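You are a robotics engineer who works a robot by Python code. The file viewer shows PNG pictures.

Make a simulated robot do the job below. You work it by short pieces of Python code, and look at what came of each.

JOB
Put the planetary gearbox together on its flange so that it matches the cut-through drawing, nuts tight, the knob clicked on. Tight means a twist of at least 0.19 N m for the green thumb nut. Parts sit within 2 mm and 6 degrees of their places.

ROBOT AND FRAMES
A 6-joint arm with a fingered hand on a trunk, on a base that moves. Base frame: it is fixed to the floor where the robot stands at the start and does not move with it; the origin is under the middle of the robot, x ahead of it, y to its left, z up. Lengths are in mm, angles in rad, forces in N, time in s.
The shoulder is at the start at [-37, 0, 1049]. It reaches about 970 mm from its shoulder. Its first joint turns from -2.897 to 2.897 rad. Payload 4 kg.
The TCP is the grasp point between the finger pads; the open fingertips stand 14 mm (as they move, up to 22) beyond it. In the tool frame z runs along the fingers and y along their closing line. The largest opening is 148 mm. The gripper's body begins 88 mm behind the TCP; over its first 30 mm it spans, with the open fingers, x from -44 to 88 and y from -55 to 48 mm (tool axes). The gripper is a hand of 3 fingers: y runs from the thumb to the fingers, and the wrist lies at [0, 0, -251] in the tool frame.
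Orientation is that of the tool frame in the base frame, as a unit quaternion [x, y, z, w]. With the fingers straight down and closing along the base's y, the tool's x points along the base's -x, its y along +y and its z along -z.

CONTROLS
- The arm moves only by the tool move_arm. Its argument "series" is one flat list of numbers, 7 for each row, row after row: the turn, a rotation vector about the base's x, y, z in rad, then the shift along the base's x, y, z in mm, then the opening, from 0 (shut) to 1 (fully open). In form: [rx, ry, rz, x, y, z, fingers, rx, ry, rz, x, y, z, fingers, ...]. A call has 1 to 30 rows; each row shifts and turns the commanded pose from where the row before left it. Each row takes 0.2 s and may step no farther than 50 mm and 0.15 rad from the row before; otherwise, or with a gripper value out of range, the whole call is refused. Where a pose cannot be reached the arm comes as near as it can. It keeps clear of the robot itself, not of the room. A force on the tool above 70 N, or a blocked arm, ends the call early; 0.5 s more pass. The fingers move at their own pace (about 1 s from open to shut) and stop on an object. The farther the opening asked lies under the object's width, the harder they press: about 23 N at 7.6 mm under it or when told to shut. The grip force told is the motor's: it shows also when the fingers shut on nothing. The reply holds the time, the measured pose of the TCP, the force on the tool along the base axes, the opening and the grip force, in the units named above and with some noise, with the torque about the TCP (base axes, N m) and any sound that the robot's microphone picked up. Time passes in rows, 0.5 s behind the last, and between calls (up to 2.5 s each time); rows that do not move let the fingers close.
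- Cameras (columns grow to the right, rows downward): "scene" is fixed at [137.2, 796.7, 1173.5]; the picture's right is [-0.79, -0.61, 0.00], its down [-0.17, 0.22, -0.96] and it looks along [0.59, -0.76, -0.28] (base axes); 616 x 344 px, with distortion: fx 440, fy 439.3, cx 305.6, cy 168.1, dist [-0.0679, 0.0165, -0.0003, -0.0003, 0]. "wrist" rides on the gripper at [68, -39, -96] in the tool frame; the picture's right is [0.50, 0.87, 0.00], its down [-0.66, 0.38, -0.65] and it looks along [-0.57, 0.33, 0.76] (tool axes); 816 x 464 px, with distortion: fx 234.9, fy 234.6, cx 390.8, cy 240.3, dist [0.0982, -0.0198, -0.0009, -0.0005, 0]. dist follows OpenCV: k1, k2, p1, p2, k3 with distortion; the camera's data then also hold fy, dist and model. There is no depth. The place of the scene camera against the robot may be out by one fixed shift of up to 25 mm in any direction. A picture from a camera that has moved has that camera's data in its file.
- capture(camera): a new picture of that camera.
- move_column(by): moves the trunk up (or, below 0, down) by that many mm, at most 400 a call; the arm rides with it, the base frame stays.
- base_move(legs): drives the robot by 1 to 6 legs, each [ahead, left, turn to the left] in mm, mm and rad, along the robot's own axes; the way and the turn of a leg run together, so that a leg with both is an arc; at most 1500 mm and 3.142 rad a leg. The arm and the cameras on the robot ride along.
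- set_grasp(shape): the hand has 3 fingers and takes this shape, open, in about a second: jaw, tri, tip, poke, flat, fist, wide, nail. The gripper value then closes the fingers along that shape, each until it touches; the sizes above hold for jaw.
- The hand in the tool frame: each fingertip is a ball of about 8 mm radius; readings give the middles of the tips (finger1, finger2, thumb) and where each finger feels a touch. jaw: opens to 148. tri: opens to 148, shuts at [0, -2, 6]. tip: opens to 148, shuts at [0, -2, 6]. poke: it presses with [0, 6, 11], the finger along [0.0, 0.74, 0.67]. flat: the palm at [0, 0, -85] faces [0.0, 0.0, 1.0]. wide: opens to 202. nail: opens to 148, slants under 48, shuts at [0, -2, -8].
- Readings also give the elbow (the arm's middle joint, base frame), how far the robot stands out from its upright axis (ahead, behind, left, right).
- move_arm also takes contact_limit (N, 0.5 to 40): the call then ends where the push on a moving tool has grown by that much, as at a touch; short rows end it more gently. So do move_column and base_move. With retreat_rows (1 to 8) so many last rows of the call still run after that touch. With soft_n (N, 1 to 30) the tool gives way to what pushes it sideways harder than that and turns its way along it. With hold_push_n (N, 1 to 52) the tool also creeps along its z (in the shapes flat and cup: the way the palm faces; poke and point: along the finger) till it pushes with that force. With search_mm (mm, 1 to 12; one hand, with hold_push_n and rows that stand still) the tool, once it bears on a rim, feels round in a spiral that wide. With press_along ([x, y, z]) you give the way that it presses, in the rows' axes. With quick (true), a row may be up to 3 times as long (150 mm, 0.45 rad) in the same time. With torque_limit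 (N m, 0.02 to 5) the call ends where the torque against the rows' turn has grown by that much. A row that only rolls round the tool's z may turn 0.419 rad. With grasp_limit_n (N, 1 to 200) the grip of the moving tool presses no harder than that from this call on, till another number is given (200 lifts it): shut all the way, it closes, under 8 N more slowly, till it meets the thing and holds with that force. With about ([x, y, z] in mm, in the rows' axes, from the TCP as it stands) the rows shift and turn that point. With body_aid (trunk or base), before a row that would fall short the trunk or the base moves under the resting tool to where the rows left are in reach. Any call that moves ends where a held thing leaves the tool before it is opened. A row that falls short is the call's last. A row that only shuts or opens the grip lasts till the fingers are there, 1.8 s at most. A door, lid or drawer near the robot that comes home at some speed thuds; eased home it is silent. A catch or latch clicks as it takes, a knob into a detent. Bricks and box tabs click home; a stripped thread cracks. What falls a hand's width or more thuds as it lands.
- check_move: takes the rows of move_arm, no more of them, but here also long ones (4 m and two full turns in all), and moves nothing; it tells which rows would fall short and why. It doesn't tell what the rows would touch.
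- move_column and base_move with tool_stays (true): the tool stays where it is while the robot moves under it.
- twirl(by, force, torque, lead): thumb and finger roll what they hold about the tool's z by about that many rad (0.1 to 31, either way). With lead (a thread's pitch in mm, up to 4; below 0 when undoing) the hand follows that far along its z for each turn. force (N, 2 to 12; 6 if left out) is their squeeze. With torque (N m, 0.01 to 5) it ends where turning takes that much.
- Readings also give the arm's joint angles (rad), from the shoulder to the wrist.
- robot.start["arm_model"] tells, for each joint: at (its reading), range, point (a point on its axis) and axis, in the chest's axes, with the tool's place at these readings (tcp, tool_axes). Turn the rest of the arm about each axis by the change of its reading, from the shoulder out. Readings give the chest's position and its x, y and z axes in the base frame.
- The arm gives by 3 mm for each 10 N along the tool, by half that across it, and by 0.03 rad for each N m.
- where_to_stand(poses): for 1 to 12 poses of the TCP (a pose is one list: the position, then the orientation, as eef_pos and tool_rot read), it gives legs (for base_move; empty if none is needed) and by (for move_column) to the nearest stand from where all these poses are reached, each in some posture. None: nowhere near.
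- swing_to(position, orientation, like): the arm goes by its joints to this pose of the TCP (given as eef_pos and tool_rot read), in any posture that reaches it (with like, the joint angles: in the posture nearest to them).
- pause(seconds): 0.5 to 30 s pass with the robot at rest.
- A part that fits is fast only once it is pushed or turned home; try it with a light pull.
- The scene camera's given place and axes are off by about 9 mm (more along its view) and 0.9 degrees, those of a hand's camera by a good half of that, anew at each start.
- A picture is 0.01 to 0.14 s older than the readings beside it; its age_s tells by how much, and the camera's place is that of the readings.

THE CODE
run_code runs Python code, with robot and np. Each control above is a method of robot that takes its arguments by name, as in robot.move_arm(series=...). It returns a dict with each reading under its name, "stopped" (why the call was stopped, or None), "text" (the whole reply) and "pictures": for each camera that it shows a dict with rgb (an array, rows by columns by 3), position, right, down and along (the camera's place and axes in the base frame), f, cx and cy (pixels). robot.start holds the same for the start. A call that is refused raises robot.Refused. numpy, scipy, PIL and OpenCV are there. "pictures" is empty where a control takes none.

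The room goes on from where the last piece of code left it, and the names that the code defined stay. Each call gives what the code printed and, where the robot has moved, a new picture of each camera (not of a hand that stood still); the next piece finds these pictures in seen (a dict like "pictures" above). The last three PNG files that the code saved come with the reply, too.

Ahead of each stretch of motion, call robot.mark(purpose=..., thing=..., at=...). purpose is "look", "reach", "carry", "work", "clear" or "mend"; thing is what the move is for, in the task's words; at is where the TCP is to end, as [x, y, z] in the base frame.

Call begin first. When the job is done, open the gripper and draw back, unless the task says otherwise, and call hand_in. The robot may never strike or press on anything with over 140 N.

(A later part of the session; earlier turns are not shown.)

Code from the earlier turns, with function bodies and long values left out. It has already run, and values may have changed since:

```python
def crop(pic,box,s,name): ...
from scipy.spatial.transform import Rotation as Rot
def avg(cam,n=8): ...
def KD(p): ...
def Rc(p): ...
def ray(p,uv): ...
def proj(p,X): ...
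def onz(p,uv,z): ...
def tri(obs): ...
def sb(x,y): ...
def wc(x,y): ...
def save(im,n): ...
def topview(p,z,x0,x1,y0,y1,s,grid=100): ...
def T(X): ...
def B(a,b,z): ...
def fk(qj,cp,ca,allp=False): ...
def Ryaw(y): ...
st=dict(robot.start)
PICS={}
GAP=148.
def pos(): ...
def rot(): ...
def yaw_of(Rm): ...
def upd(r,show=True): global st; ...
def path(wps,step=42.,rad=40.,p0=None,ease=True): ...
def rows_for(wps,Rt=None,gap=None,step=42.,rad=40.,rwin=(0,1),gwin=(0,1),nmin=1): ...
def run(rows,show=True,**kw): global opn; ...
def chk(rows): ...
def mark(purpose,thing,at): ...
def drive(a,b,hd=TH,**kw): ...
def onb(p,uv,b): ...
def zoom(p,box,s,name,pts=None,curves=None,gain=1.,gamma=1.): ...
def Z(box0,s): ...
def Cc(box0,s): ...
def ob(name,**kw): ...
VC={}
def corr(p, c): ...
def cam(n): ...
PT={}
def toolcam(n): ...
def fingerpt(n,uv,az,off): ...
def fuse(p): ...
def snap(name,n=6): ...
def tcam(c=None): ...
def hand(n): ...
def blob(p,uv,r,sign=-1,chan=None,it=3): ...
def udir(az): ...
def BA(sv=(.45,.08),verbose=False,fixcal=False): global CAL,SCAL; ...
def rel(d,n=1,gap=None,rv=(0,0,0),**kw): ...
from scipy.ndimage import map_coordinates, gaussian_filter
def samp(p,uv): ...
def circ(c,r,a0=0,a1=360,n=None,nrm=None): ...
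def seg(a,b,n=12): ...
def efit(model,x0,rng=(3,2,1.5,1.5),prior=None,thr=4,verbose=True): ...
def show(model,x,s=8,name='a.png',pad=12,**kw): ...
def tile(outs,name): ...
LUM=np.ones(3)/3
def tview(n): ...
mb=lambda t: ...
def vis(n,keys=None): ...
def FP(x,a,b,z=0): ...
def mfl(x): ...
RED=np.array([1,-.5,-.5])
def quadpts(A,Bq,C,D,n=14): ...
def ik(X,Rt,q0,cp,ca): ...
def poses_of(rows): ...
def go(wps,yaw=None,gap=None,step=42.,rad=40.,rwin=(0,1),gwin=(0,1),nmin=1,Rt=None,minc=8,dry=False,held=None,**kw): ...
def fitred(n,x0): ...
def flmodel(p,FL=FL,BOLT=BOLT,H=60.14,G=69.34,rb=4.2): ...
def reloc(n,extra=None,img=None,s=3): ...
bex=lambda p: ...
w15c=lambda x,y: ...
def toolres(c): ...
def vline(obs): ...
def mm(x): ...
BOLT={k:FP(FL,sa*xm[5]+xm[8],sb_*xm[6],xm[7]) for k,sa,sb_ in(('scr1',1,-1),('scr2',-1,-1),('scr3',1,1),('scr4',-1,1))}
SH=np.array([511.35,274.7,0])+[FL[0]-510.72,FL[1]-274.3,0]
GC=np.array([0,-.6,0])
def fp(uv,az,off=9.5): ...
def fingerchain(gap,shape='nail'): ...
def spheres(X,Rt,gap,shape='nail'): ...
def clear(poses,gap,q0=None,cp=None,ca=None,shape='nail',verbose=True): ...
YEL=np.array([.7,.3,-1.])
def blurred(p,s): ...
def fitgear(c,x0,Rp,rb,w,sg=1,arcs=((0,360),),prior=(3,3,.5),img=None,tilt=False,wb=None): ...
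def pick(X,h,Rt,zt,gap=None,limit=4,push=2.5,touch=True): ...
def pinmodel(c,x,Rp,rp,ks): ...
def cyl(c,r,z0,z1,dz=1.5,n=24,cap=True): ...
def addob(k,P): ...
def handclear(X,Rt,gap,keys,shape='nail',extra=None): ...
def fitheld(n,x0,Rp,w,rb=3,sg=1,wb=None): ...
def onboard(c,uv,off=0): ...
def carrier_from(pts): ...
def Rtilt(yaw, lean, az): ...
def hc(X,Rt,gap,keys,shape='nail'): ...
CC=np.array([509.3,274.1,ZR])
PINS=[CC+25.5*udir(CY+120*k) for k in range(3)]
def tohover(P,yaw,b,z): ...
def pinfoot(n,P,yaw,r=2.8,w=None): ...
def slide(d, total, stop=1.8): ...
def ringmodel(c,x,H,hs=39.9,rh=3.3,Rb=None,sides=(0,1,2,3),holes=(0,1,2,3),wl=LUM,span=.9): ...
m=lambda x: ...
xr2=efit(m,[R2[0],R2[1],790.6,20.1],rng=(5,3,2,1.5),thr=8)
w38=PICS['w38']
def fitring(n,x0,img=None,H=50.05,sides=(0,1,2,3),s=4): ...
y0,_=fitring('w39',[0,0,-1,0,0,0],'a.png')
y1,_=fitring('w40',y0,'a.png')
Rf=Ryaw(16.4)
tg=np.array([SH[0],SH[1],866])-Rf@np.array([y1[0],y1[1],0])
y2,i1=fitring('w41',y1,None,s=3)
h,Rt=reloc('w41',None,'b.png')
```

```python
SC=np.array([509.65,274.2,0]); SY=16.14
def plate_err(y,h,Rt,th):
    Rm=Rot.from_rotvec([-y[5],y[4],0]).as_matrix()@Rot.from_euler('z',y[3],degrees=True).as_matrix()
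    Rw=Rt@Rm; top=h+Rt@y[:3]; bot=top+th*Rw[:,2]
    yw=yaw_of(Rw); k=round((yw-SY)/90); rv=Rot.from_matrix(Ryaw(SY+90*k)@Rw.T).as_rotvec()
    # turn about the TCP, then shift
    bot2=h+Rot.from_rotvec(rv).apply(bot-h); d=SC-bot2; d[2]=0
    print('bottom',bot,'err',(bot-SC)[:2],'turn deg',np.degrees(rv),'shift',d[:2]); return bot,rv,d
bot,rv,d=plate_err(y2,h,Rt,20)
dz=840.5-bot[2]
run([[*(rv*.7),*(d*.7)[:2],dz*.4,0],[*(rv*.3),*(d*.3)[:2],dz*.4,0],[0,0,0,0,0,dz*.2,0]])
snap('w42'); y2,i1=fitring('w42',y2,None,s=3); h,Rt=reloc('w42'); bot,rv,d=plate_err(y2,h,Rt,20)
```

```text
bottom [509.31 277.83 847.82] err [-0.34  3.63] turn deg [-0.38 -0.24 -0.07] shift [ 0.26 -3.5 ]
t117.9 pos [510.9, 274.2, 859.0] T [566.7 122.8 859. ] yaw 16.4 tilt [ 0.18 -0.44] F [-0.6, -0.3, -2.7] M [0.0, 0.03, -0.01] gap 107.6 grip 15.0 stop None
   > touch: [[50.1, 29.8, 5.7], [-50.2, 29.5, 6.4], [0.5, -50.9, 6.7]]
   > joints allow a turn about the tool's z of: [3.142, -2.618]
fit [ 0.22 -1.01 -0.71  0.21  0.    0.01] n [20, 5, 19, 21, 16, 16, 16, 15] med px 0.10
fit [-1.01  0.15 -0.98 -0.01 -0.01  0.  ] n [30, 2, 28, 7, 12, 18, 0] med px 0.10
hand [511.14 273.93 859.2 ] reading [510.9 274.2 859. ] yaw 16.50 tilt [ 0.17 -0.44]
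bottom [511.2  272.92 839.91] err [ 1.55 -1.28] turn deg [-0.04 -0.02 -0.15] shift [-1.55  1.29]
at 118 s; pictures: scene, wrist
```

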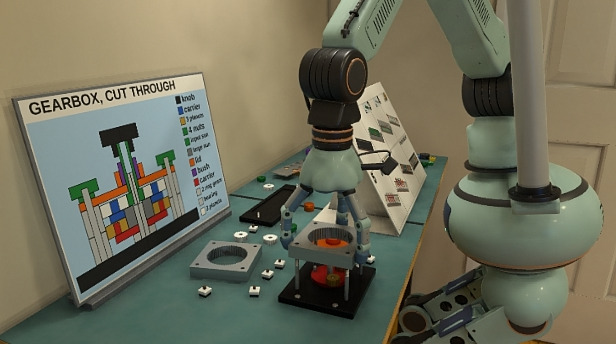

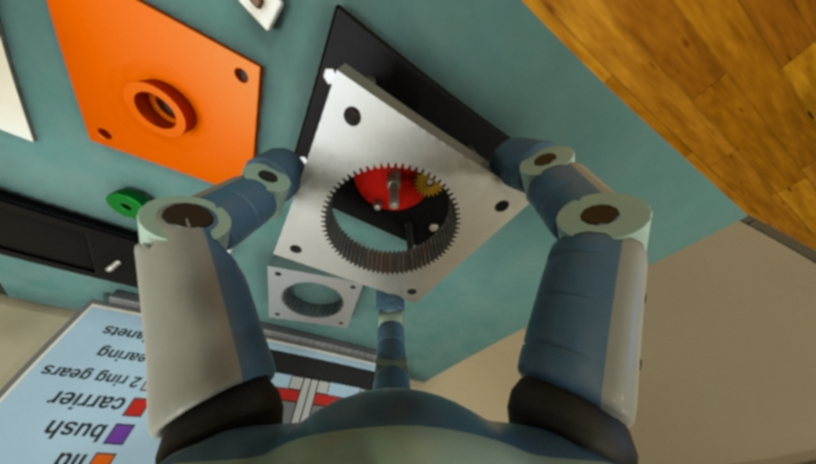

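```python
run([[*rv,*(d*.85)[:2],0,0],[0]*7,[0]*7])
snap('w42'); y2,i1=fitring('w42',y2,None,s=3); h,Rt=reloc('w42',None,'b.png'); bot,rv,d=plate_err(y2,h,Rt,20)
c=cam('w42'); print('shaft top',proj(c,[*SH[:2],836])); zoom(PICS['w42'],(340,160,460,260),8,'a.png',pts=proj(c,[[*SH[:2],836],PT['stBL'],BOLT['scr3']]),gamma=.7)
```

```text
t118.6 pos [509.6, 274.2, 858.8] T [565.4 123.1 858.8] yaw 16.4 tilt [ 0.18 -0.44] F [-0.4, 1.3, -3.8] M [-0.01, 0.01, 0.0] gap 107.7 grip 15.1 stop None
   > mean force: [-0.6, 0.2, -3.19]
   > touch: [[49.5, 30.1, 5.8], [-50.5, 29.6, 5.6], [-0.1, -50.4, 6.7]]
   > joints allow a turn about the tool's z of: [3.142, -2.618]
fit [ 0.26 -0.9  -0.73  0.28  0.    0.01] n [20, 5, 20, 21, 16, 16, 16, 14] med px 0.10
fit [-0.14  0.23 -0.6   0.01  0.03 -0.04] n [30, 5, 26, 5, 14, 18, 0] med px 0.10
hand [509.7  274.13 859.17] reading [509.6 274.2 858.8] yaw 16.49 tilt [ 0.21 -0.42]
bottom [509.7  273.21 839.91] err [ 0.05 -0.99] turn deg [-0.05 -0.01 -0.08] shift [-0.06  1.  ]
shaft top [[391.88 206.49]]
at 119 s; pictures: scene, wrist, b.png, a.png
```

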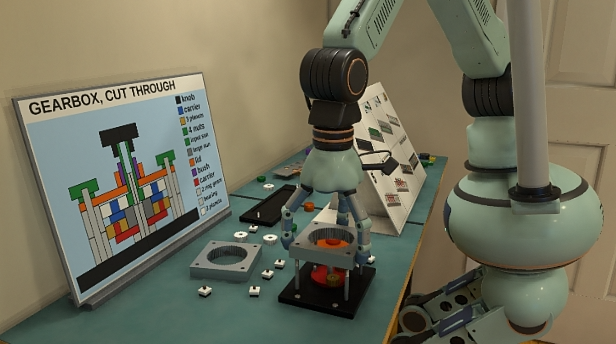

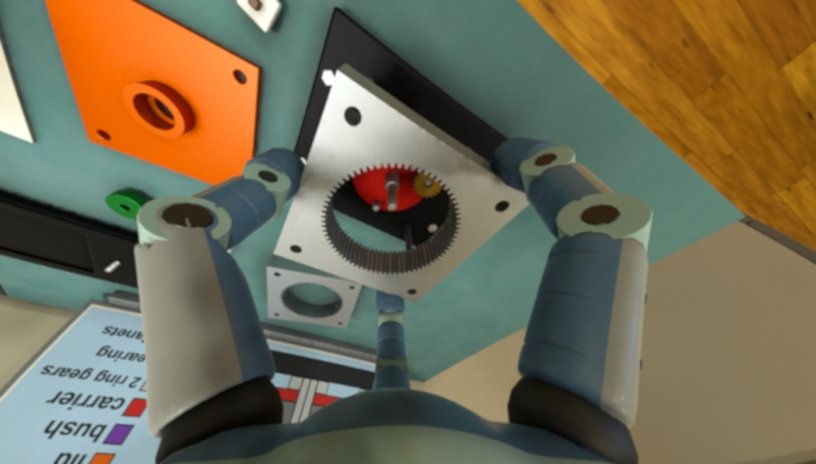

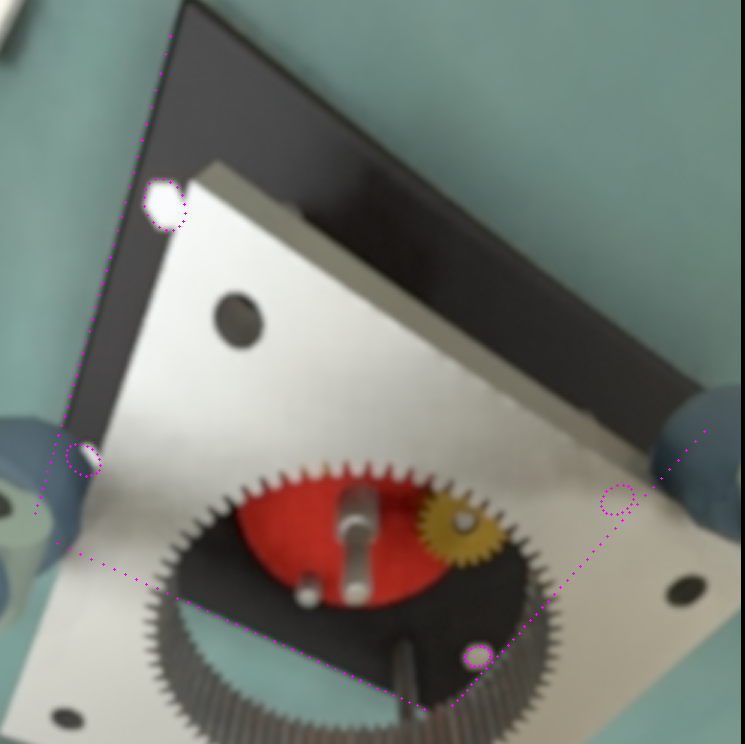

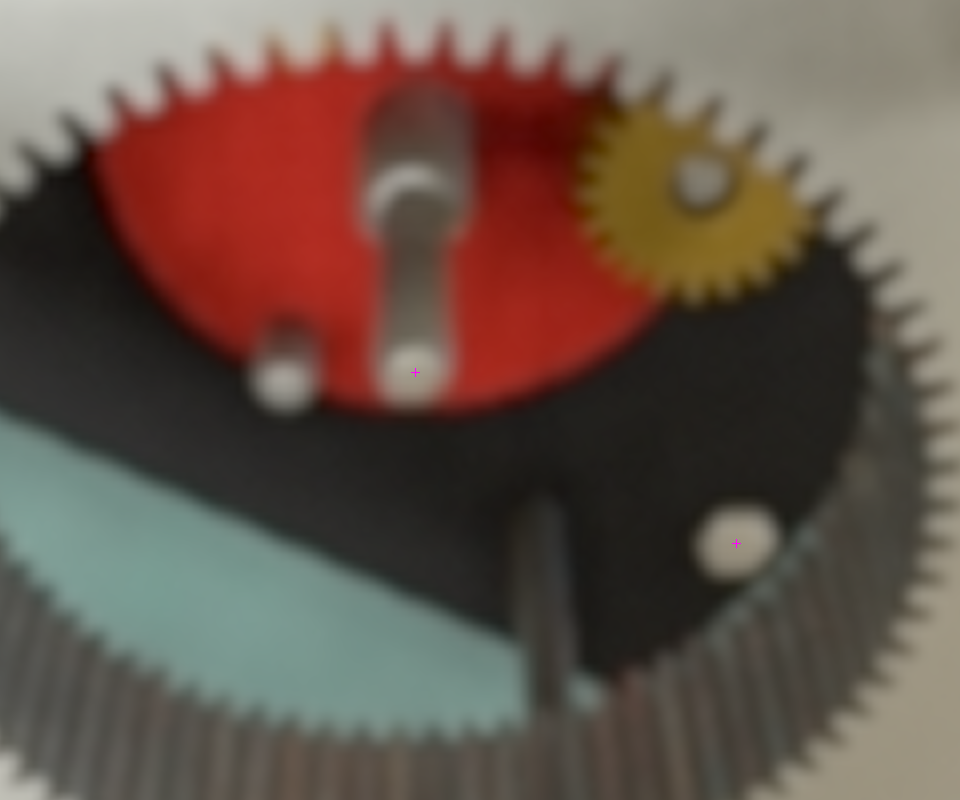

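```python
run([[*rv,.1,.8,-.6,0]]+[[0,0,0,0,0,-1,0]]*5+[[0,0,0,0,0,-2,0]]*3+[[0,0,0,0,0,-4,0]]*3,contact_limit=3)
snap('w43',4); y2,i1=fitring('w43',y2,'a.png',s=3); h,Rt=reloc('w43'); bot,rv,d=plate_err(y2,h,Rt,20)
```

```text
t121.4 pos [510.6, 276.7, 835.2] T [567.1 125.2 835.2] yaw 16.4 tilt [ 0.18 -0.44] F [0.8, -0.1, -3.4] M [-0.01, -0.02, -0.01] gap 108.1 grip 14.8 stop None
   > touch: [[49.7, 30.6, 6.5], [-49.3, 30.6, 6.3], [-0.3, -49.6, 7.4]]
   > joints allow a turn about the tool's z of: [3.142, -2.618]
fit [ 0.21 -0.56 -0.43  0.32 -0.    0.01] n [23, 7, 21, 24, 11, 2, 14, 12] med px 0.17
fit [-0.44  0.01 -0.99  0.3  -0.01  0.01] n [25, 3, 16, 0, 16, 0, 0] med px 0.08
hand [510.23 275.42 835.16] reading [510.6 276.7 835.2] yaw 16.47 tilt [ 0.04 -0.67]
bottom [510.14 274.86 815.6 ] err [0.49 0.66] turn deg [-0.1  -0.15 -0.02] shift [-0.54 -0.63]
at 121 s; pictures: scene, wrist, a.png
```

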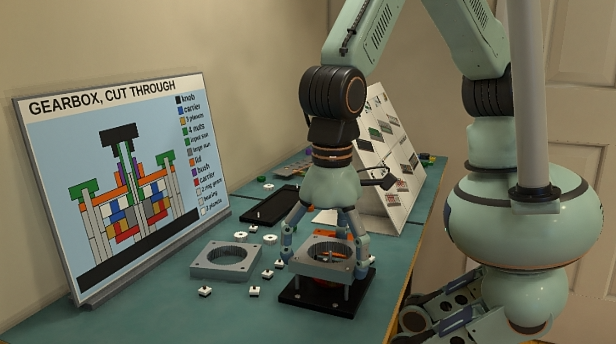

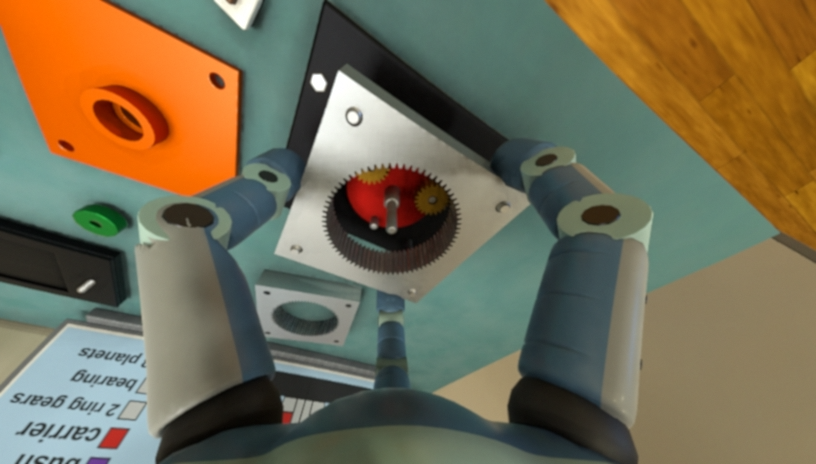

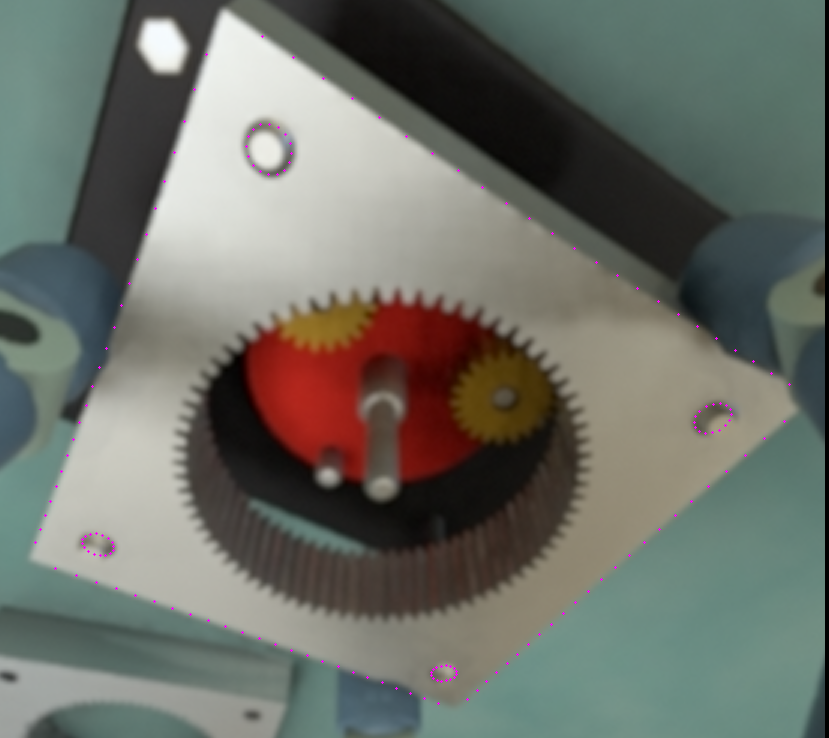

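```python
run([[0,0,0,-.3,-.4,-4,0],[0,0,0,0,0,-4,0]]+[[0,0,0,0,0,-1.2,0]]*4+[[0,0,0,0,0,-4,0]]*4+[[0,0,0,0,0,-2,0]]*2+[[0,0,0,0,0,-1,0]]*4,contact_limit=3.5)
snap('w44',4); y2,i1=fitring('w44',y2,'a.png',s=3); h,Rt=hand('w44'); bot,rv,d=plate_err(y2,h,Rt,20)
```

```text
t123.7 pos [510.7, 274.9, 819.5] T [566.7 123.5 819.5] yaw 16.4 tilt [ 0.18 -0.44] F [1.5, -0.6, -1.8] M [0.06, 0.02, -0.04] gap 108.2 grip 15.1 stop stopped in row 9: the force on the tool changed by as much as was asked; the commanded pose now lies on the row's line, as far along as the tool got
   > touch: [[49.9, 31.6, 5.6], [-49.7, 31.3, 6.1], [0.2, -50.1, 6.9]]
   > joints allow a turn about the tool's z of: [3.142, -2.618]
   > stopped in row 9: the force on the tool changed by as much as was asked; the commanded pose now lies on the row's line, as far along as the tool got
fit [ 0.07 -0.39  0.02  0.34  0.    0.03] n [23, 6, 15, 22, 9, 11, 14, 8] med px 0.12
bottom [510.08 275.08 799.97] err [0.43 0.88] turn deg [-1.46 -0.44 -0.02] shift [-0.59 -0.37]
at 124 s; pictures: scene, wrist, a.png
```

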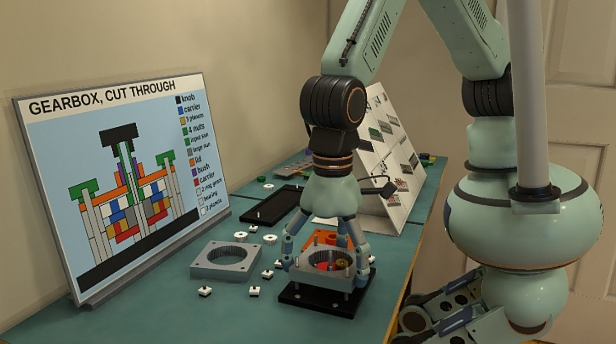

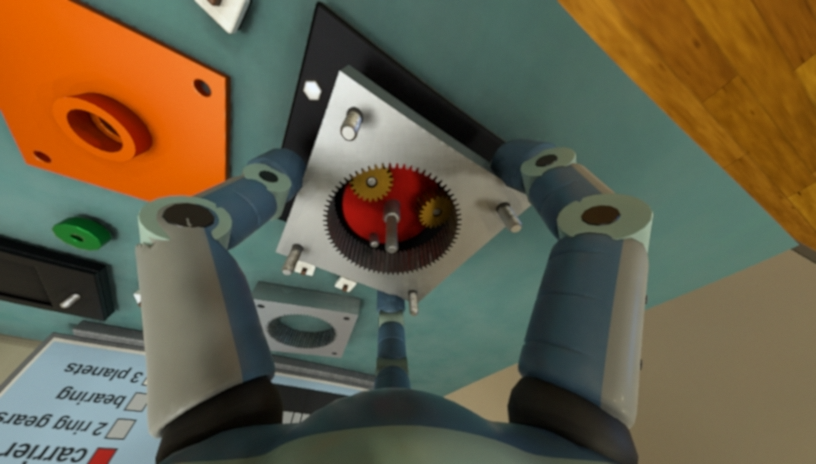

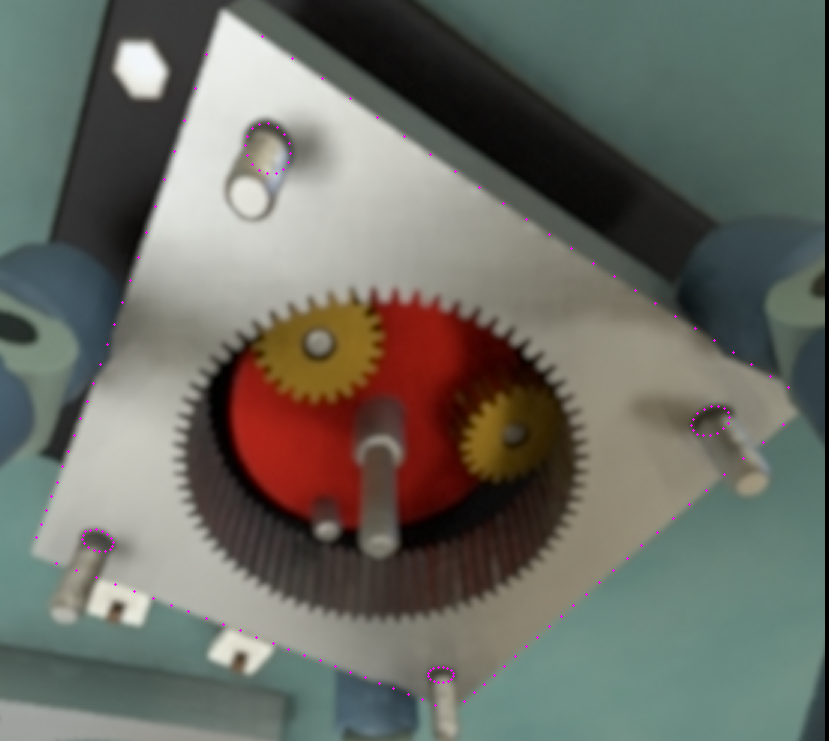

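```python
S4,_=avg('scene',6); snap('w44',8)
tile([zoom(PICS['w44'],(320,150,470,280),8,None,gamma=.6),zoom(S4,(280,230,380,315),7,None,gamma=.6)],'a.png')
zoom(PICS['w43'],(320,150,470,280),8,'b.png',gamma=.6)
c=cam('w44')
for uv in ((371.7,182.3),(436.8,212.8),(374.3,244)):
    print(uv,[ (z,np.round(np.hypot(*(onz(c,uv,z)[0]-SH)[:2]),1)) for z in (798,800,802,804.4,807,809)])
```

```text
(371.7, 182.3) [(798, np.float64(19.5)), (800, np.float64(20.2)), (802, np.float64(21.0)), (804.4, np.float64(21.9)), (807, np.float64(23.0)), (809, np.float64(23.8))]
(436.8, 212.8) [(798, np.float64(28.8)), (800, np.float64(28.1)), (802, np.float64(27.5)), (804.4, np.float64(26.9)), (807, np.float64(26.3)), (809, np.float64(25.9))]
(374.3, 244) [(798, np.float64(33.4)), (800, np.float64(31.7)), (802, np.float64(29.9)), (804.4, np.float64(27.9)), (807, np.float64(25.7)), (809, np.float64(24.0))]
at 124 s; pictures: a.png, b.png
```

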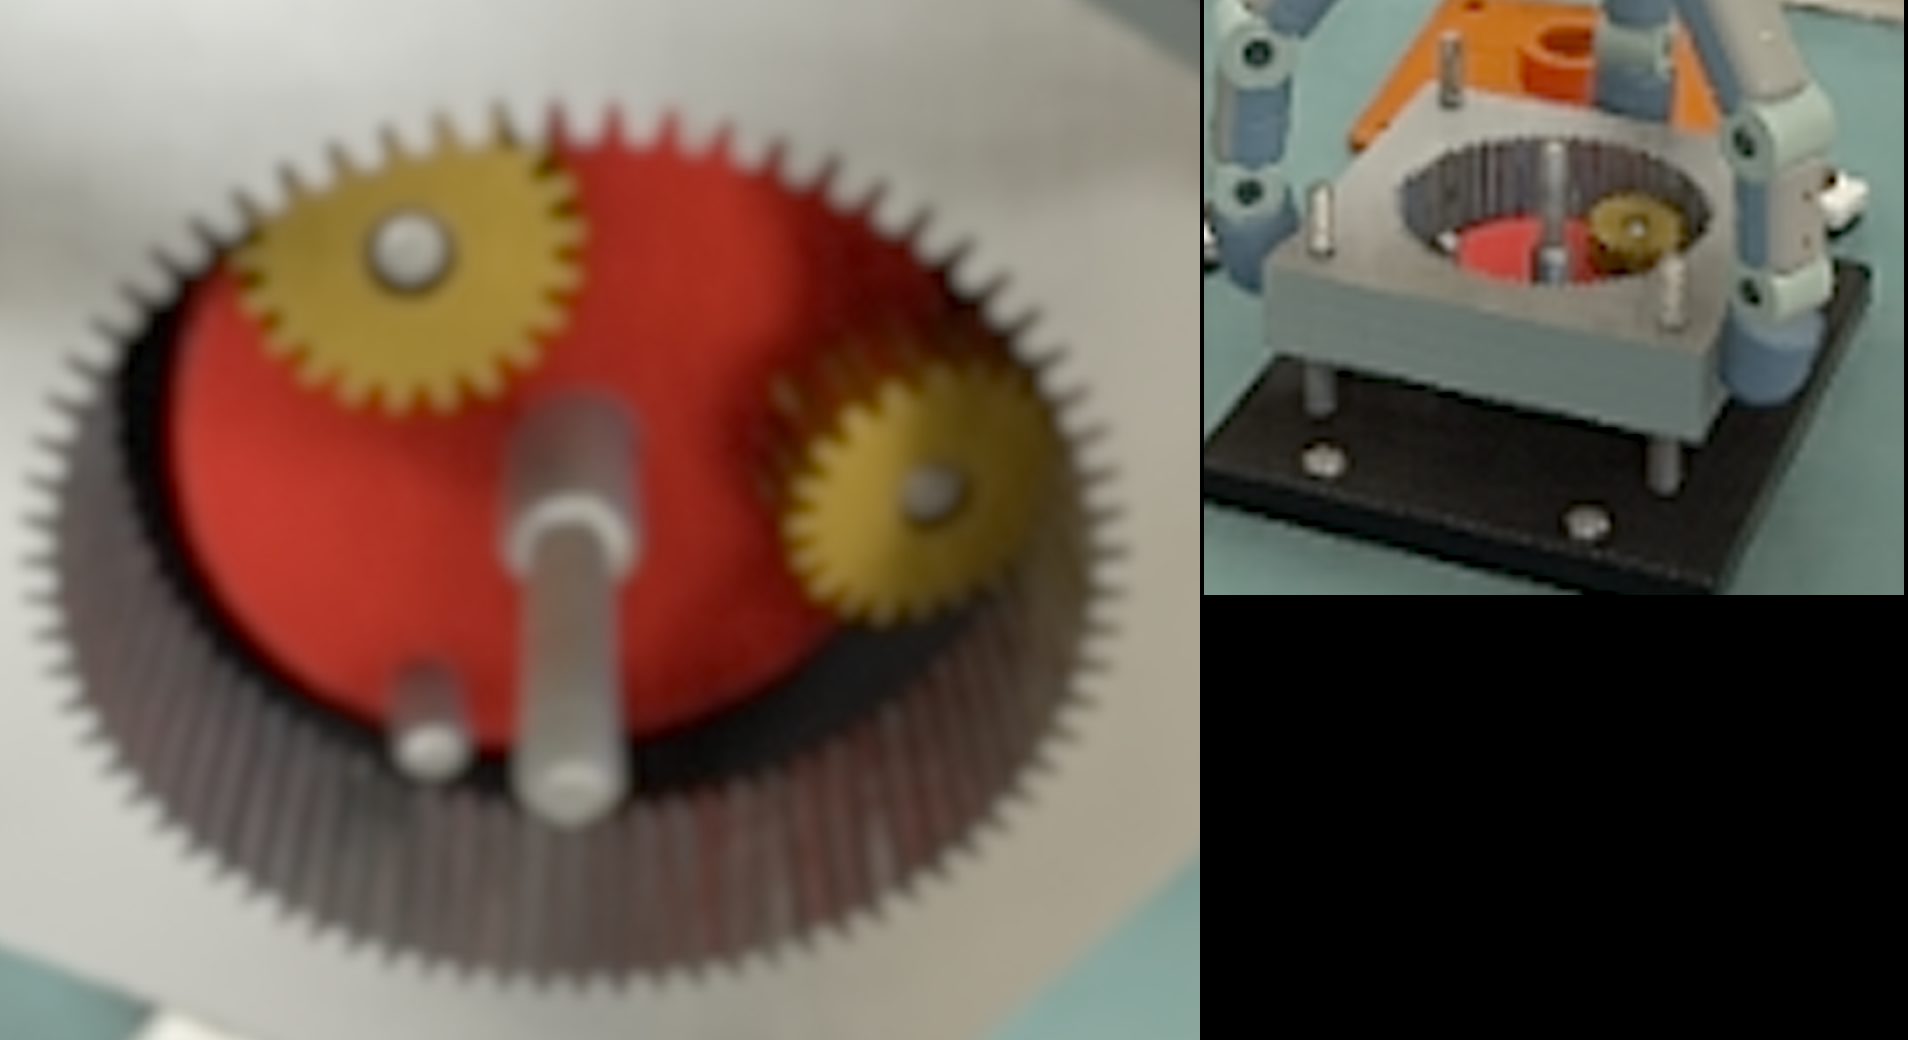

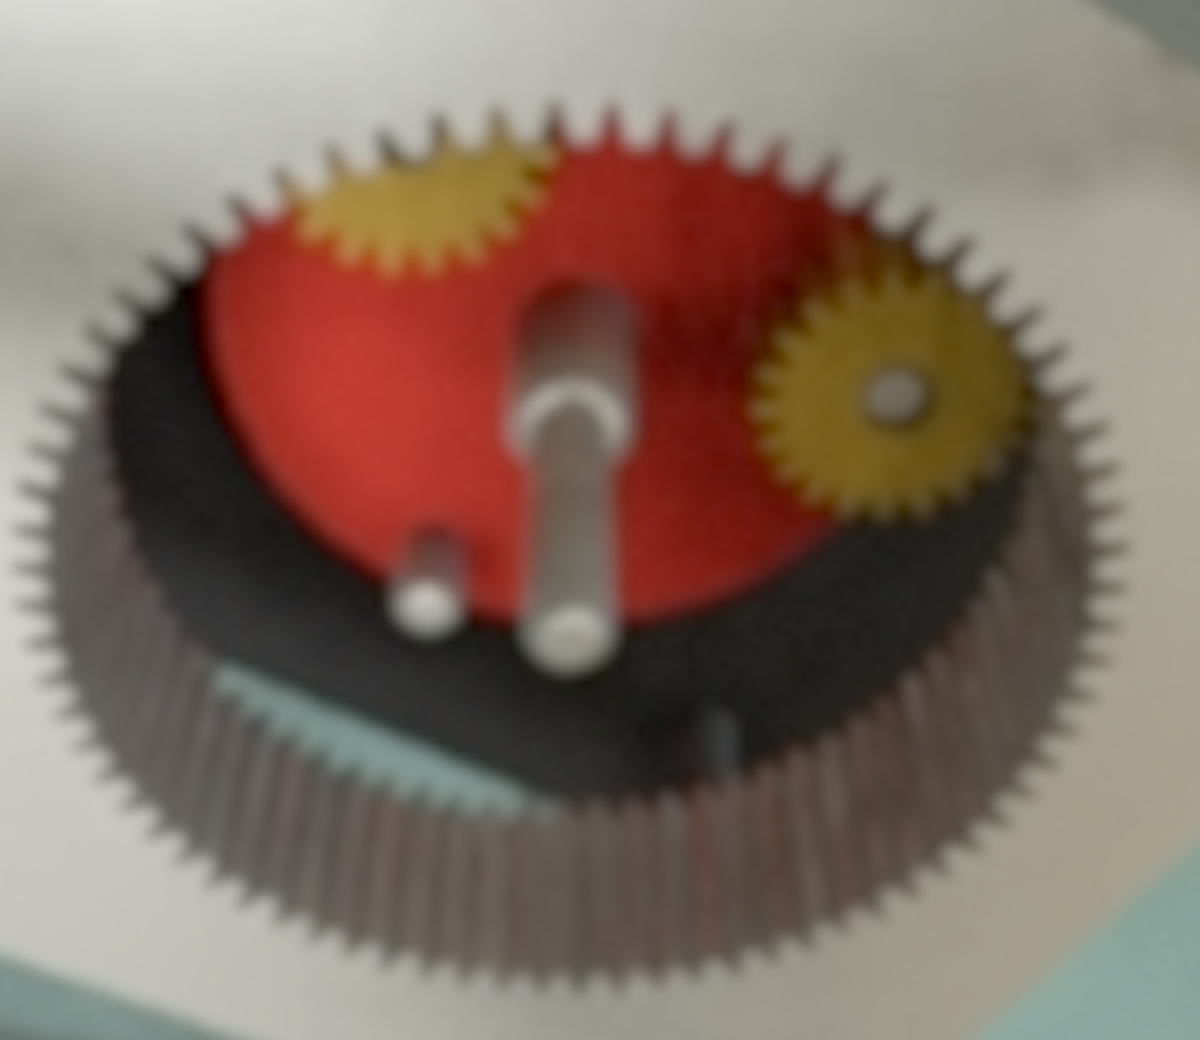

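```python
def phase(c,cen,r,N,a0,a1,w,nrm=None):
    th=np.radians(np.arange(a0,a1,360/N/12)); P=np.c_[r*np.cos(th),r*np.sin(th),0*th]
    if nrm is not None: P=P@Rot.from_rotvec([-nrm[1],nrm[0],0]).as_matrix().T
    I=samp(c,proj(c,cen+P))@w; I=I-gaussian_filter(I,10,mode='nearest'); z=(I*np.exp(1j*N*th)).mean()*2
    return np.degrees(np.angle(z))/N%(360/N),abs(z)
c=cam('w38')
for a in ((150,200),(200,250),(250,300),(0,60)): print('ring tooth az rel. to its edge',(phase(c,xr2[:3],36,72,*a,LUM)[0]-xr2[3])%5,phase(c,xr2[:3],36,72,*a,LUM)[1])
def gearphase(n,P,Rp,N,arcs,w,z):
    c=cam(n); 
    m=lambda x:[(c,circ([x[0],x[1],z],3.0,n=30),w)]
    x=efit(m,P[:2],rng=(2.5,1.5),thr=2,verbose=False); cen=np.array([*x,z])
    return cen,[phase(c,cen,Rp,N,*a,w) for a in arcs]
for n,k,arcs in (('w43',1,((-60,30),(260,350))),('w29',1,((0,120),(120,240),(240,360))),('w37',2,((0,120),(120,240),(240,360))),('w42',1,((-60,30),(260,350)))):
    cen,ph=gearphase(n,PINS[k],10.6,21,arcs,YEL,805.3); az=np.degrees(np.arctan2(*(cen-SH)[[1,0]]))
    print(n,k,cen,'r %.2f az %.2f'%(np.hypot(*(cen-SH)[:2]),az),np.round(ph,1).tolist(),'u_p',[round(21*(az-p[0])/360%1,2) for p in ph],'u_ring(if tooth on edge axis)',round((72*(az-SY)/360+.5)%1,2))
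```

```text
ring tooth az rel. to its edge 4.151717810252009 23.067119113365916
ring tooth az rel. to its edge 4.074642915866471 23.585331864239542
ring tooth az rel. to its edge 3.9793039103103567 10.51645258383516
ring tooth az rel. to its edge 4.08801043452902 6.280850987422734
w43 1 [491.03 292.71 805.3 ] r 26.21 az 135.38 [[14.3, 0.9], [13.1, 1.9]] u_p [np.float64(0.06), np.float64(0.14)] u_ring(if tooth on edge axis) 0.35
w29 1 [490.   291.22 805.3 ] r 25.96 az 139.32 [[13.4, 1.1], [15.5, 3.6], [15.6, 1.4]] u_p [np.float64(0.35), np.float64(0.22), np.float64(0.21)] u_ring(if tooth on edge axis) 0.14
w37 2 [503.06 249.64 805.3 ] r 25.54 az -105.05 [[2.8, 0.5], [4.4, 2.1], [6.3, 1.8]] u_p [np.float64(0.71), np.float64(0.61), np.float64(0.5)] u_ring(if tooth on edge axis) 0.26
w42 1 [491.   292.17 805.3 ] r 25.85 az 136.28 [[17.1, 0.4], [14.4, 1.0]] u_p [np.float64(0.95), np.float64(0.11)] u_ring(if tooth on edge axis) 0.53
at 124 s; pictures: none, as the robot has not moved
```

```python
mark('mend','ring gear',pos())
run([[0,0,0,-.3,-.1,2,0],[0,0,0,-.5,-.2,1.6,0],[0,0,0,-.6,-.2,1.2,0],[0]*7,[0]*7])
snap('w45',6); y2,i1=fitring('w45',y2,None,s=3); h,Rt=hand('w45'); bot,rv,d=plate_err(y2,h,Rt,20)
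S4,_=avg('scene',6)
tile([zoom(PICS['w45'],(320,150,470,280),8,None,gamma=.6),zoom(S4,(280,230,380,315),7,None,gamma=.6)],'a.png');
```

```text
t124.8 pos [508.8, 274.2, 823.6] T [564.7 123.3 823.6] yaw 16.3 tilt [ 0.23 -0.78] F [2.2, 2.0, -6.7] M [-0.12, -0.07, -0.08] gap 109.0 grip 14.7 stop None
   > mean force: [2.02, 1.18, -6.53]
   > touch: [[48.2, 32.3, 6.3], [-50.7, 30.9, 6.6], [-0.2, -49.0, 6.5]]
   > joints allow a turn about the tool's z of: [3.142, -2.618]
fit [-0.7   0.12  1.65  0.21 -0.    0.06] n [21, 6, 13, 22, 4, 2, 11, 7] med px 0.11
bottom [509.06 275.36 801.99] err [-0.59  1.16] turn deg [-2.38 -0.64  0.02] shift [ 0.34 -0.26]
at 125 s; pictures: scene, wrist, a.png
```

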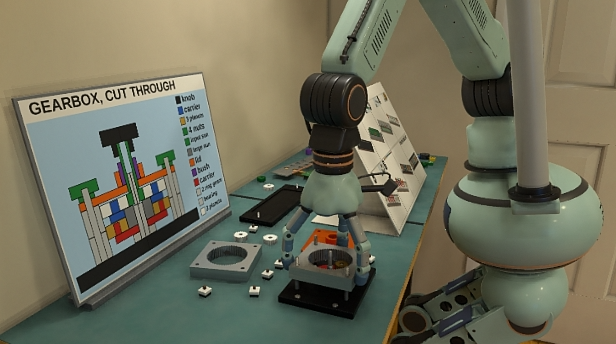

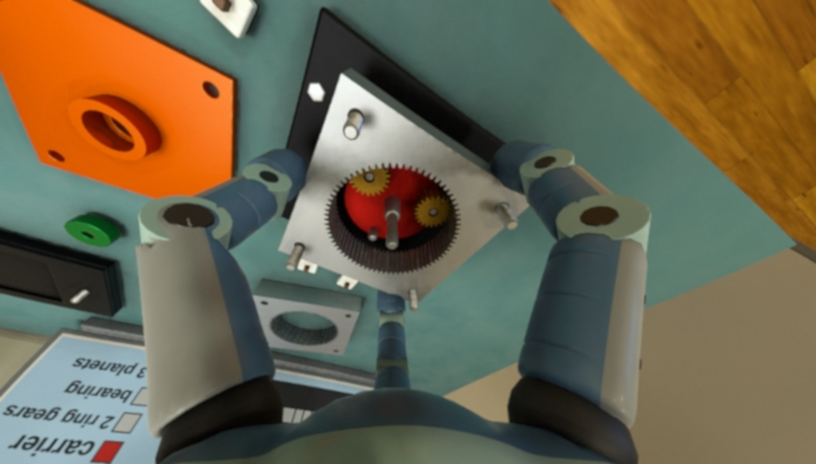

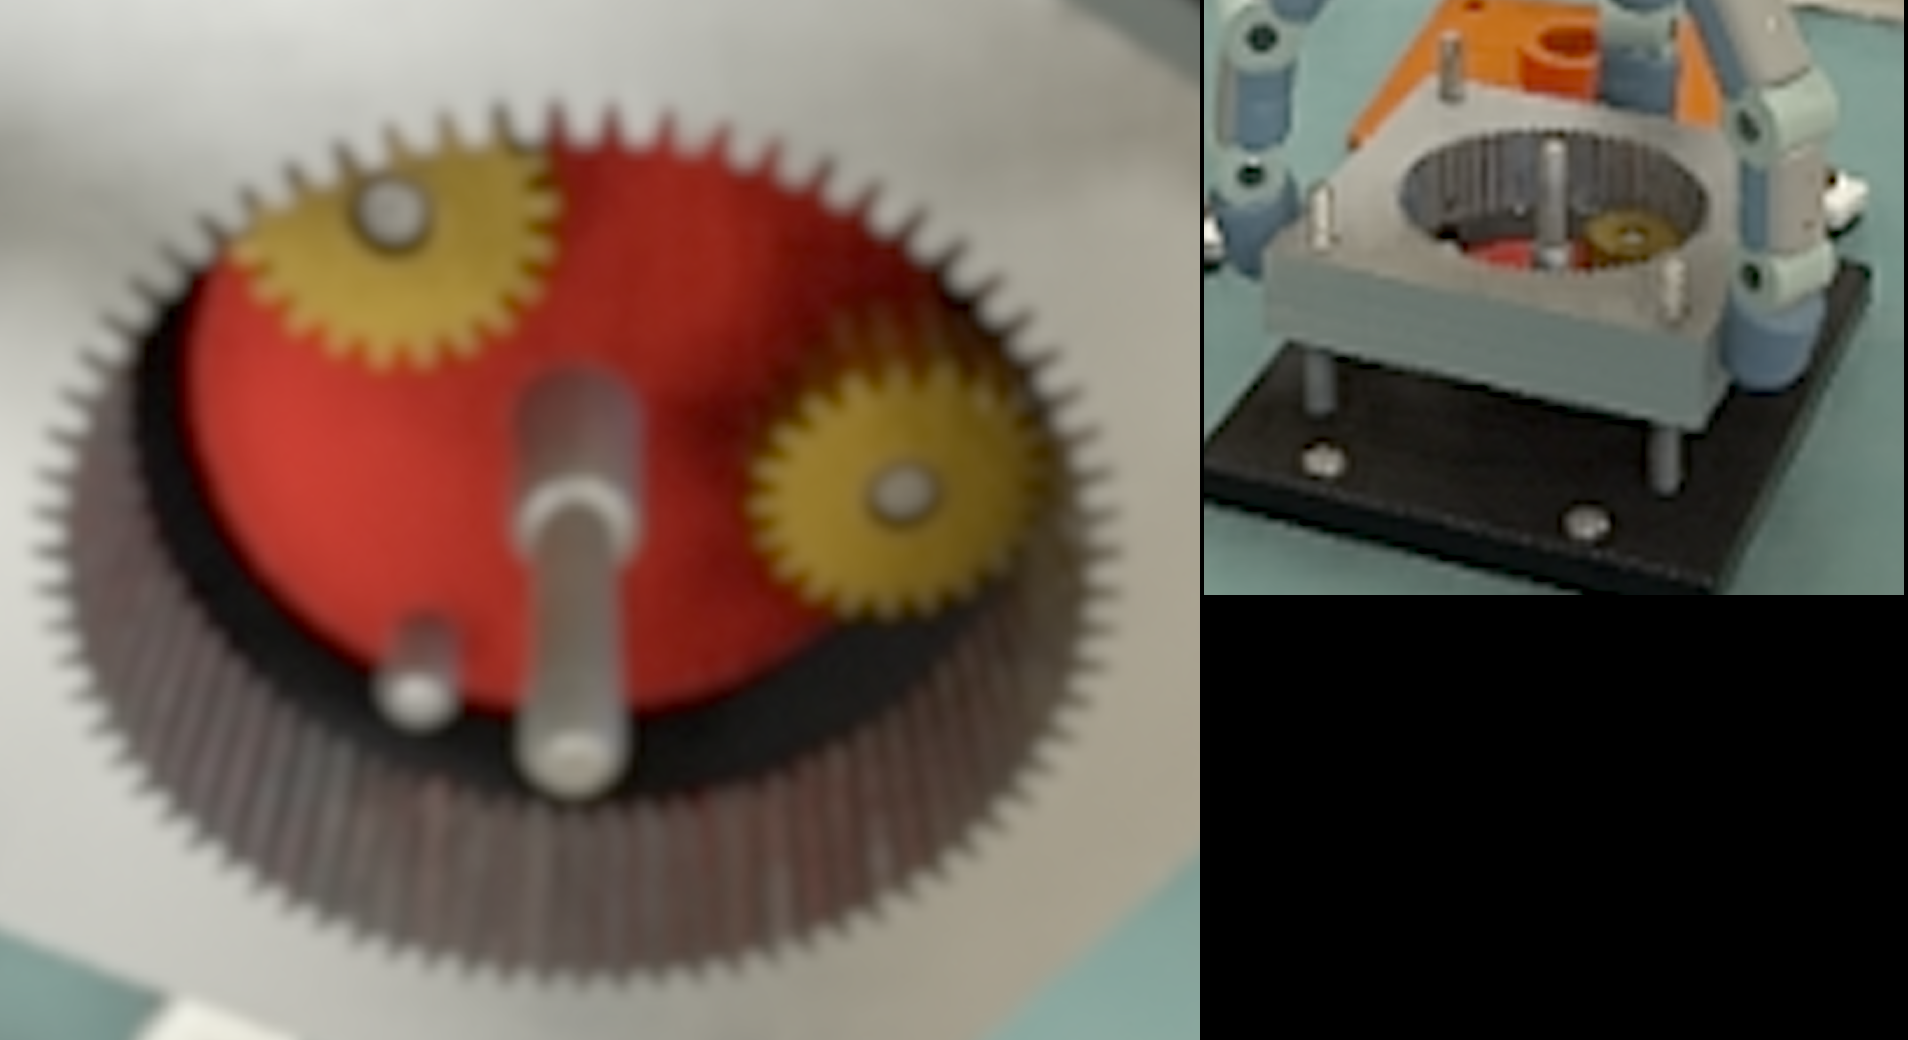

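```python
h,Rt=reloc('w45'); bot,rv,d=plate_err(y2,h,Rt,20); c=cam('w45')
for uv in ((320+392/8,150+211/8),(320+902/8,150+492/8),(320+417/8,150+702/8)):
    print(np.round(uv,1),[ (z,float(np.round(np.hypot(*(onz(c,uv,z)[0]-SH)[:2]),1))) for z in (800,802,804.4,807)],onz(c,uv,804.4))
m=lambda x:[(c,circ(x[:3],30.25,-90,0,nrm=x[3:5]),-RED),(c,circ(x[:3],30.25,30,100,nrm=x[3:5]),-RED)]
xr=efit(m,[*CC,0,0],prior=[.5,.5,.5,.2,.2]); show(m,xr,8,'a.png',gamma=.7)
Rw=Rt@Rot.from_rotvec([-y2[5],y2[4],0]).as_matrix()
for az in (136,256): print(az,'ring bottom z',bot[2]-35*(Rw[:,2]@udir(az))/Rw[2,2])
```

```text
fit [ 0.    1.93 -3.68 -0.01  0.01 -0.01] n [23, 9, 4, 2, 18, 0, 0] med px 0.10
hand [507.96 273.64 827.67] reading [508.8 274.2 823.6] yaw 16.34 tilt [ 0.29 -0.79]
bottom [508.37 274.77 806.04] err [-1.28  0.57] turn deg [-2.39 -0.64  0.  ] shift [1.03 0.34]
[369.  176.4] [(800, 23.0), (802, 23.7), (804.4, 24.5), (807, 25.5)] [[503.71 250.52 804.4 ]]
[432.8 211.5] [(800, 27.9), (802, 27.3), (804.4, 26.6), (807, 26.0)] [[491.98 294.15 804.4 ]]
[372.1 237.8] [(800, 30.6), (802, 29.0), (804.4, 27.1), (807, 25.1)] [[535.47 282.68 804.4 ]]
fit [509.36 274.45 797.84   0.    -0.01] n [12, 9] med px 0.08
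136 ring bottom z 807.3399847277601
256 ring bottom z 804.7235246001205
at 125 s; pictures: a.png
```

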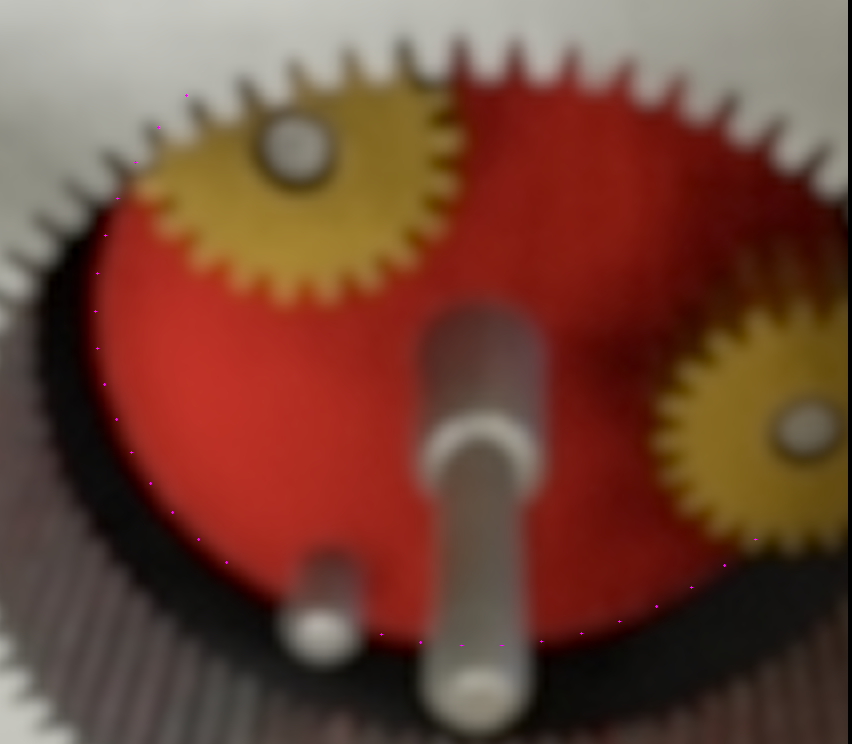

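```python
VC['w45']=np.zeros(6)
mark('carry','ring gear',[SH[0],SH[1],802])
rv=np.radians([-2.2,-.6,0])
run([[*(rv*.5),.3,.3,-1.2,0],[*(rv*.5),.3,.2,-1.5,0]]+[[0,0,0,0,0,-3,0]]*5+[[0,0,0,0,0,-1.2,0]]*4,contact_limit=7)
snap('w46',4); y2,i1=fitring('w46',y2,None,s=3); h,Rt=hand('w46'); bot,rv,d=plate_err(y2,h,Rt,20)
S4,_=avg('scene',4)
tile([zoom(PICS['w46'],(320,150,470,280),6,None,gamma=.6),zoom(S4,(280,230,380,315),7,None,gamma=.6)],'a.png');
```

```text
t127.2 pos [509.0, 274.0, 802.9] T [564.8 123.1 802.9] yaw 16.2 tilt [ 0.99 -2.87] F [1.0, -0.1, -1.2] M [-0.1, 0.0, -0.02] gap 109.1 grip 15.0 stop None
   > touch: [[48.7, 31.1, 6.5], [-50.6, 31.1, 6.6], [0.4, -49.3, 6.4]]
   > joints allow a turn about the tool's z of: [3.142, -2.793]
fit [-0.54  0.14  1.54  0.15  0.    0.06] n [21, 19, 19, 22, 9, 11, 11, 10] med px 0.11
bottom [509.76 274.55 781.64] err [0.11 0.35] turn deg [-0.32 -0.01  0.05] shift [-0.11 -0.23]
at 127 s; pictures: scene, wrist, a.png
```

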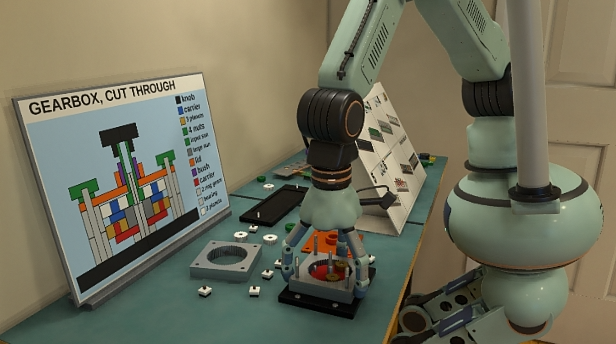

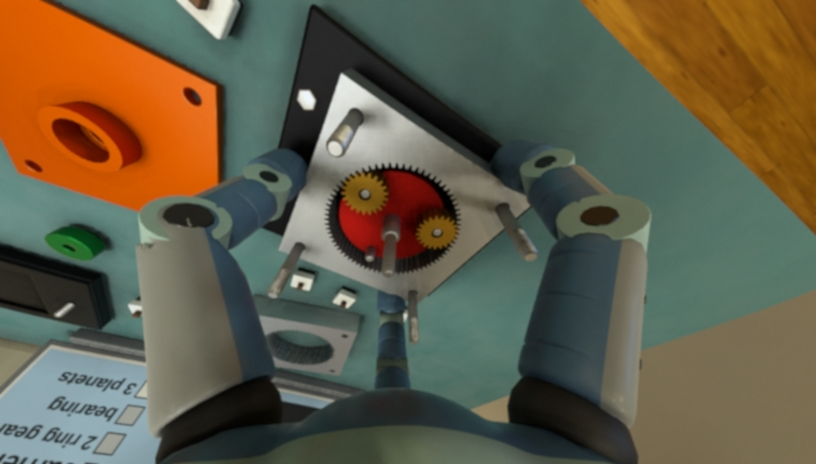

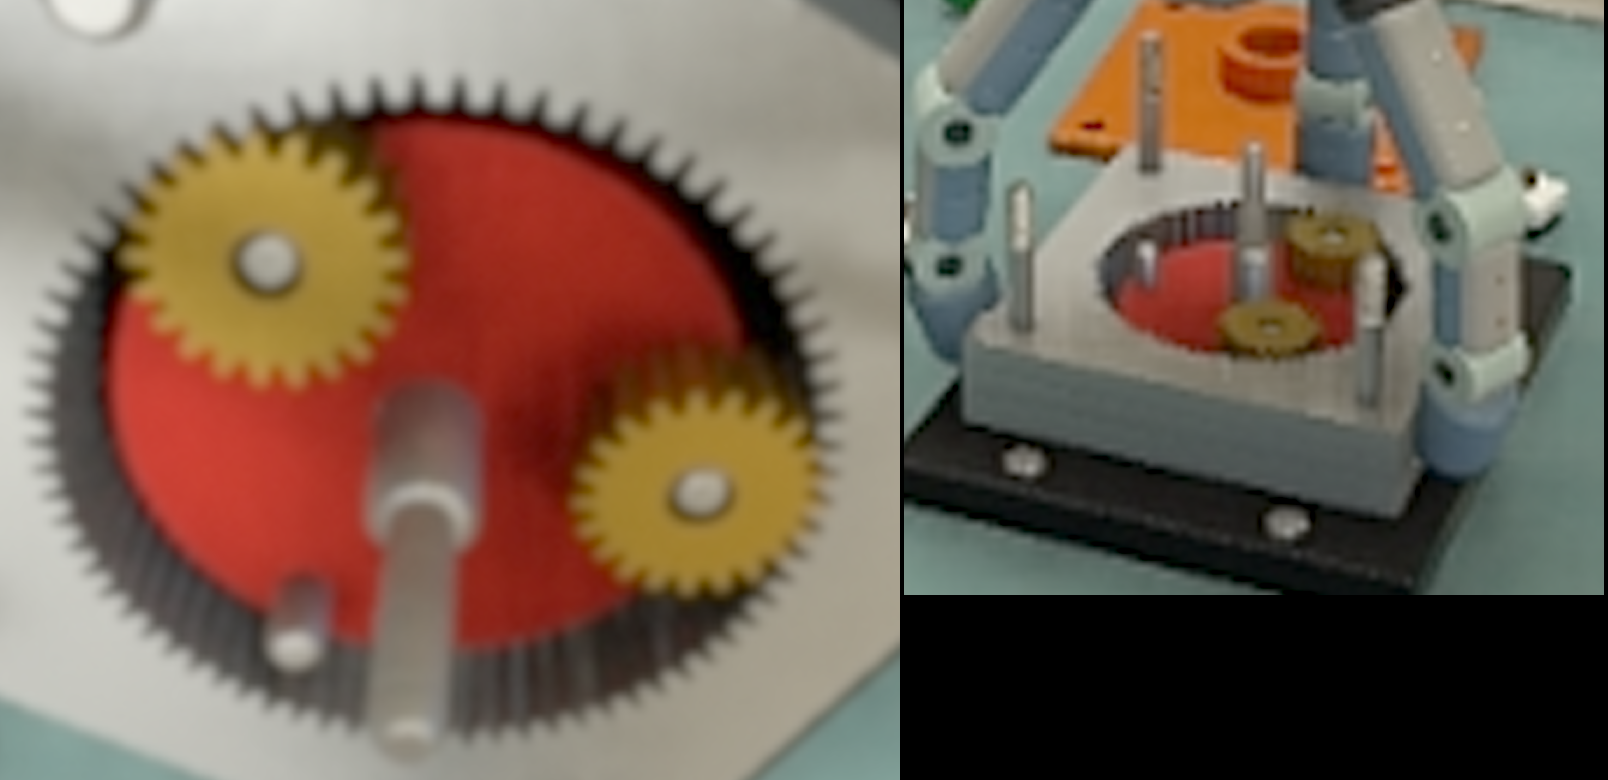

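```python
mark('clear','ring gear',pos()+[0,0,60])
rv=Rot.from_matrix(Ryaw(16)@rot().T).as_rotvec(); g=128/GAP
run([[0,0,0,0,0,-.5,g],[0,0,0,0,0,0,g],[0,0,0,0,0,3,g]]+[[*(rv/4),0,0,z_,g] for z_ in (10,14,14,8)])
snap('w47',8); c=cam('w47')
m=lambda x:ringmodel(c,x,50.05,39.8,2.85,holes=())
xr=efit(m,[*SC[:2],801,16.1],thr=8); h,Rt=hand('w47')
c.pop('lin',None); c['lin']=c['rgbf']
print('ring',[np.round(phase(c,xr[:3],36,72,*a,LUM),2).tolist() for a in ((160,220),(290,350),(0,60))])
for k in (1,2):
    cen,ph=gearphase('w47',PINS[k],10.6,21,((0,120),(120,240),(240,360)),YEL,xr[2]+4.5); az=np.degrees(np.arctan2(*(cen-xr[:3])[[1,0]]))
    ph=[phase(c,cen,10.7,21,az+a,az+a+100,YEL) for a in (80,130,180)]
    print(k,cen,'r %.2f az %.2f'%(np.hypot(*(cen-xr[:3])[:2]),az),np.round(ph,1).tolist(),'u_p',[round(21*(az-p[0])/360%1,2) for p in ph],'u_ring',round(((az-xr[3]-1.6)/5)%1,2))
zoom(PICS['w47'],(325,125,460,250),10,'a.png',gamma=.7)
```

```text
t129.8 pos [509.5, 273.4, 851.7] T [565.1 122.4 851.7] yaw 16.2 tilt [-0.19 -0.26] F [-0.2, -0.4, 0.1] M [0.03, 0.04, 0.0] gap 128.4 grip 0.0 stop None
   > joints allow a turn about the tool's z of: [3.142, -2.618]
fit [509.8  275.46 802.13  16.11] n [21, 19, 24, 24] med px 0.11
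ring [[0.34, 18.25], [0.03, 13.98], [0.15, 7.0]]
1 [491.81 291.46 806.63] r 24.07 az 138.34 [[12.9, 3.6], [13.5, 2.0], [12.3, 0.7]] u_p [np.float64(0.32), np.float64(0.28), np.float64(0.35)] u_ring 0.12
2 [503.33 250.05 806.63] r 26.22 az -104.27 [[4.9, 0.6], [2.4, 0.9], [4.0, 2.8]] u_p [np.float64(0.63), np.float64(0.78), np.float64(0.68)] u_ring 0.6
at 130 s; pictures: scene, wrist, a.png
```

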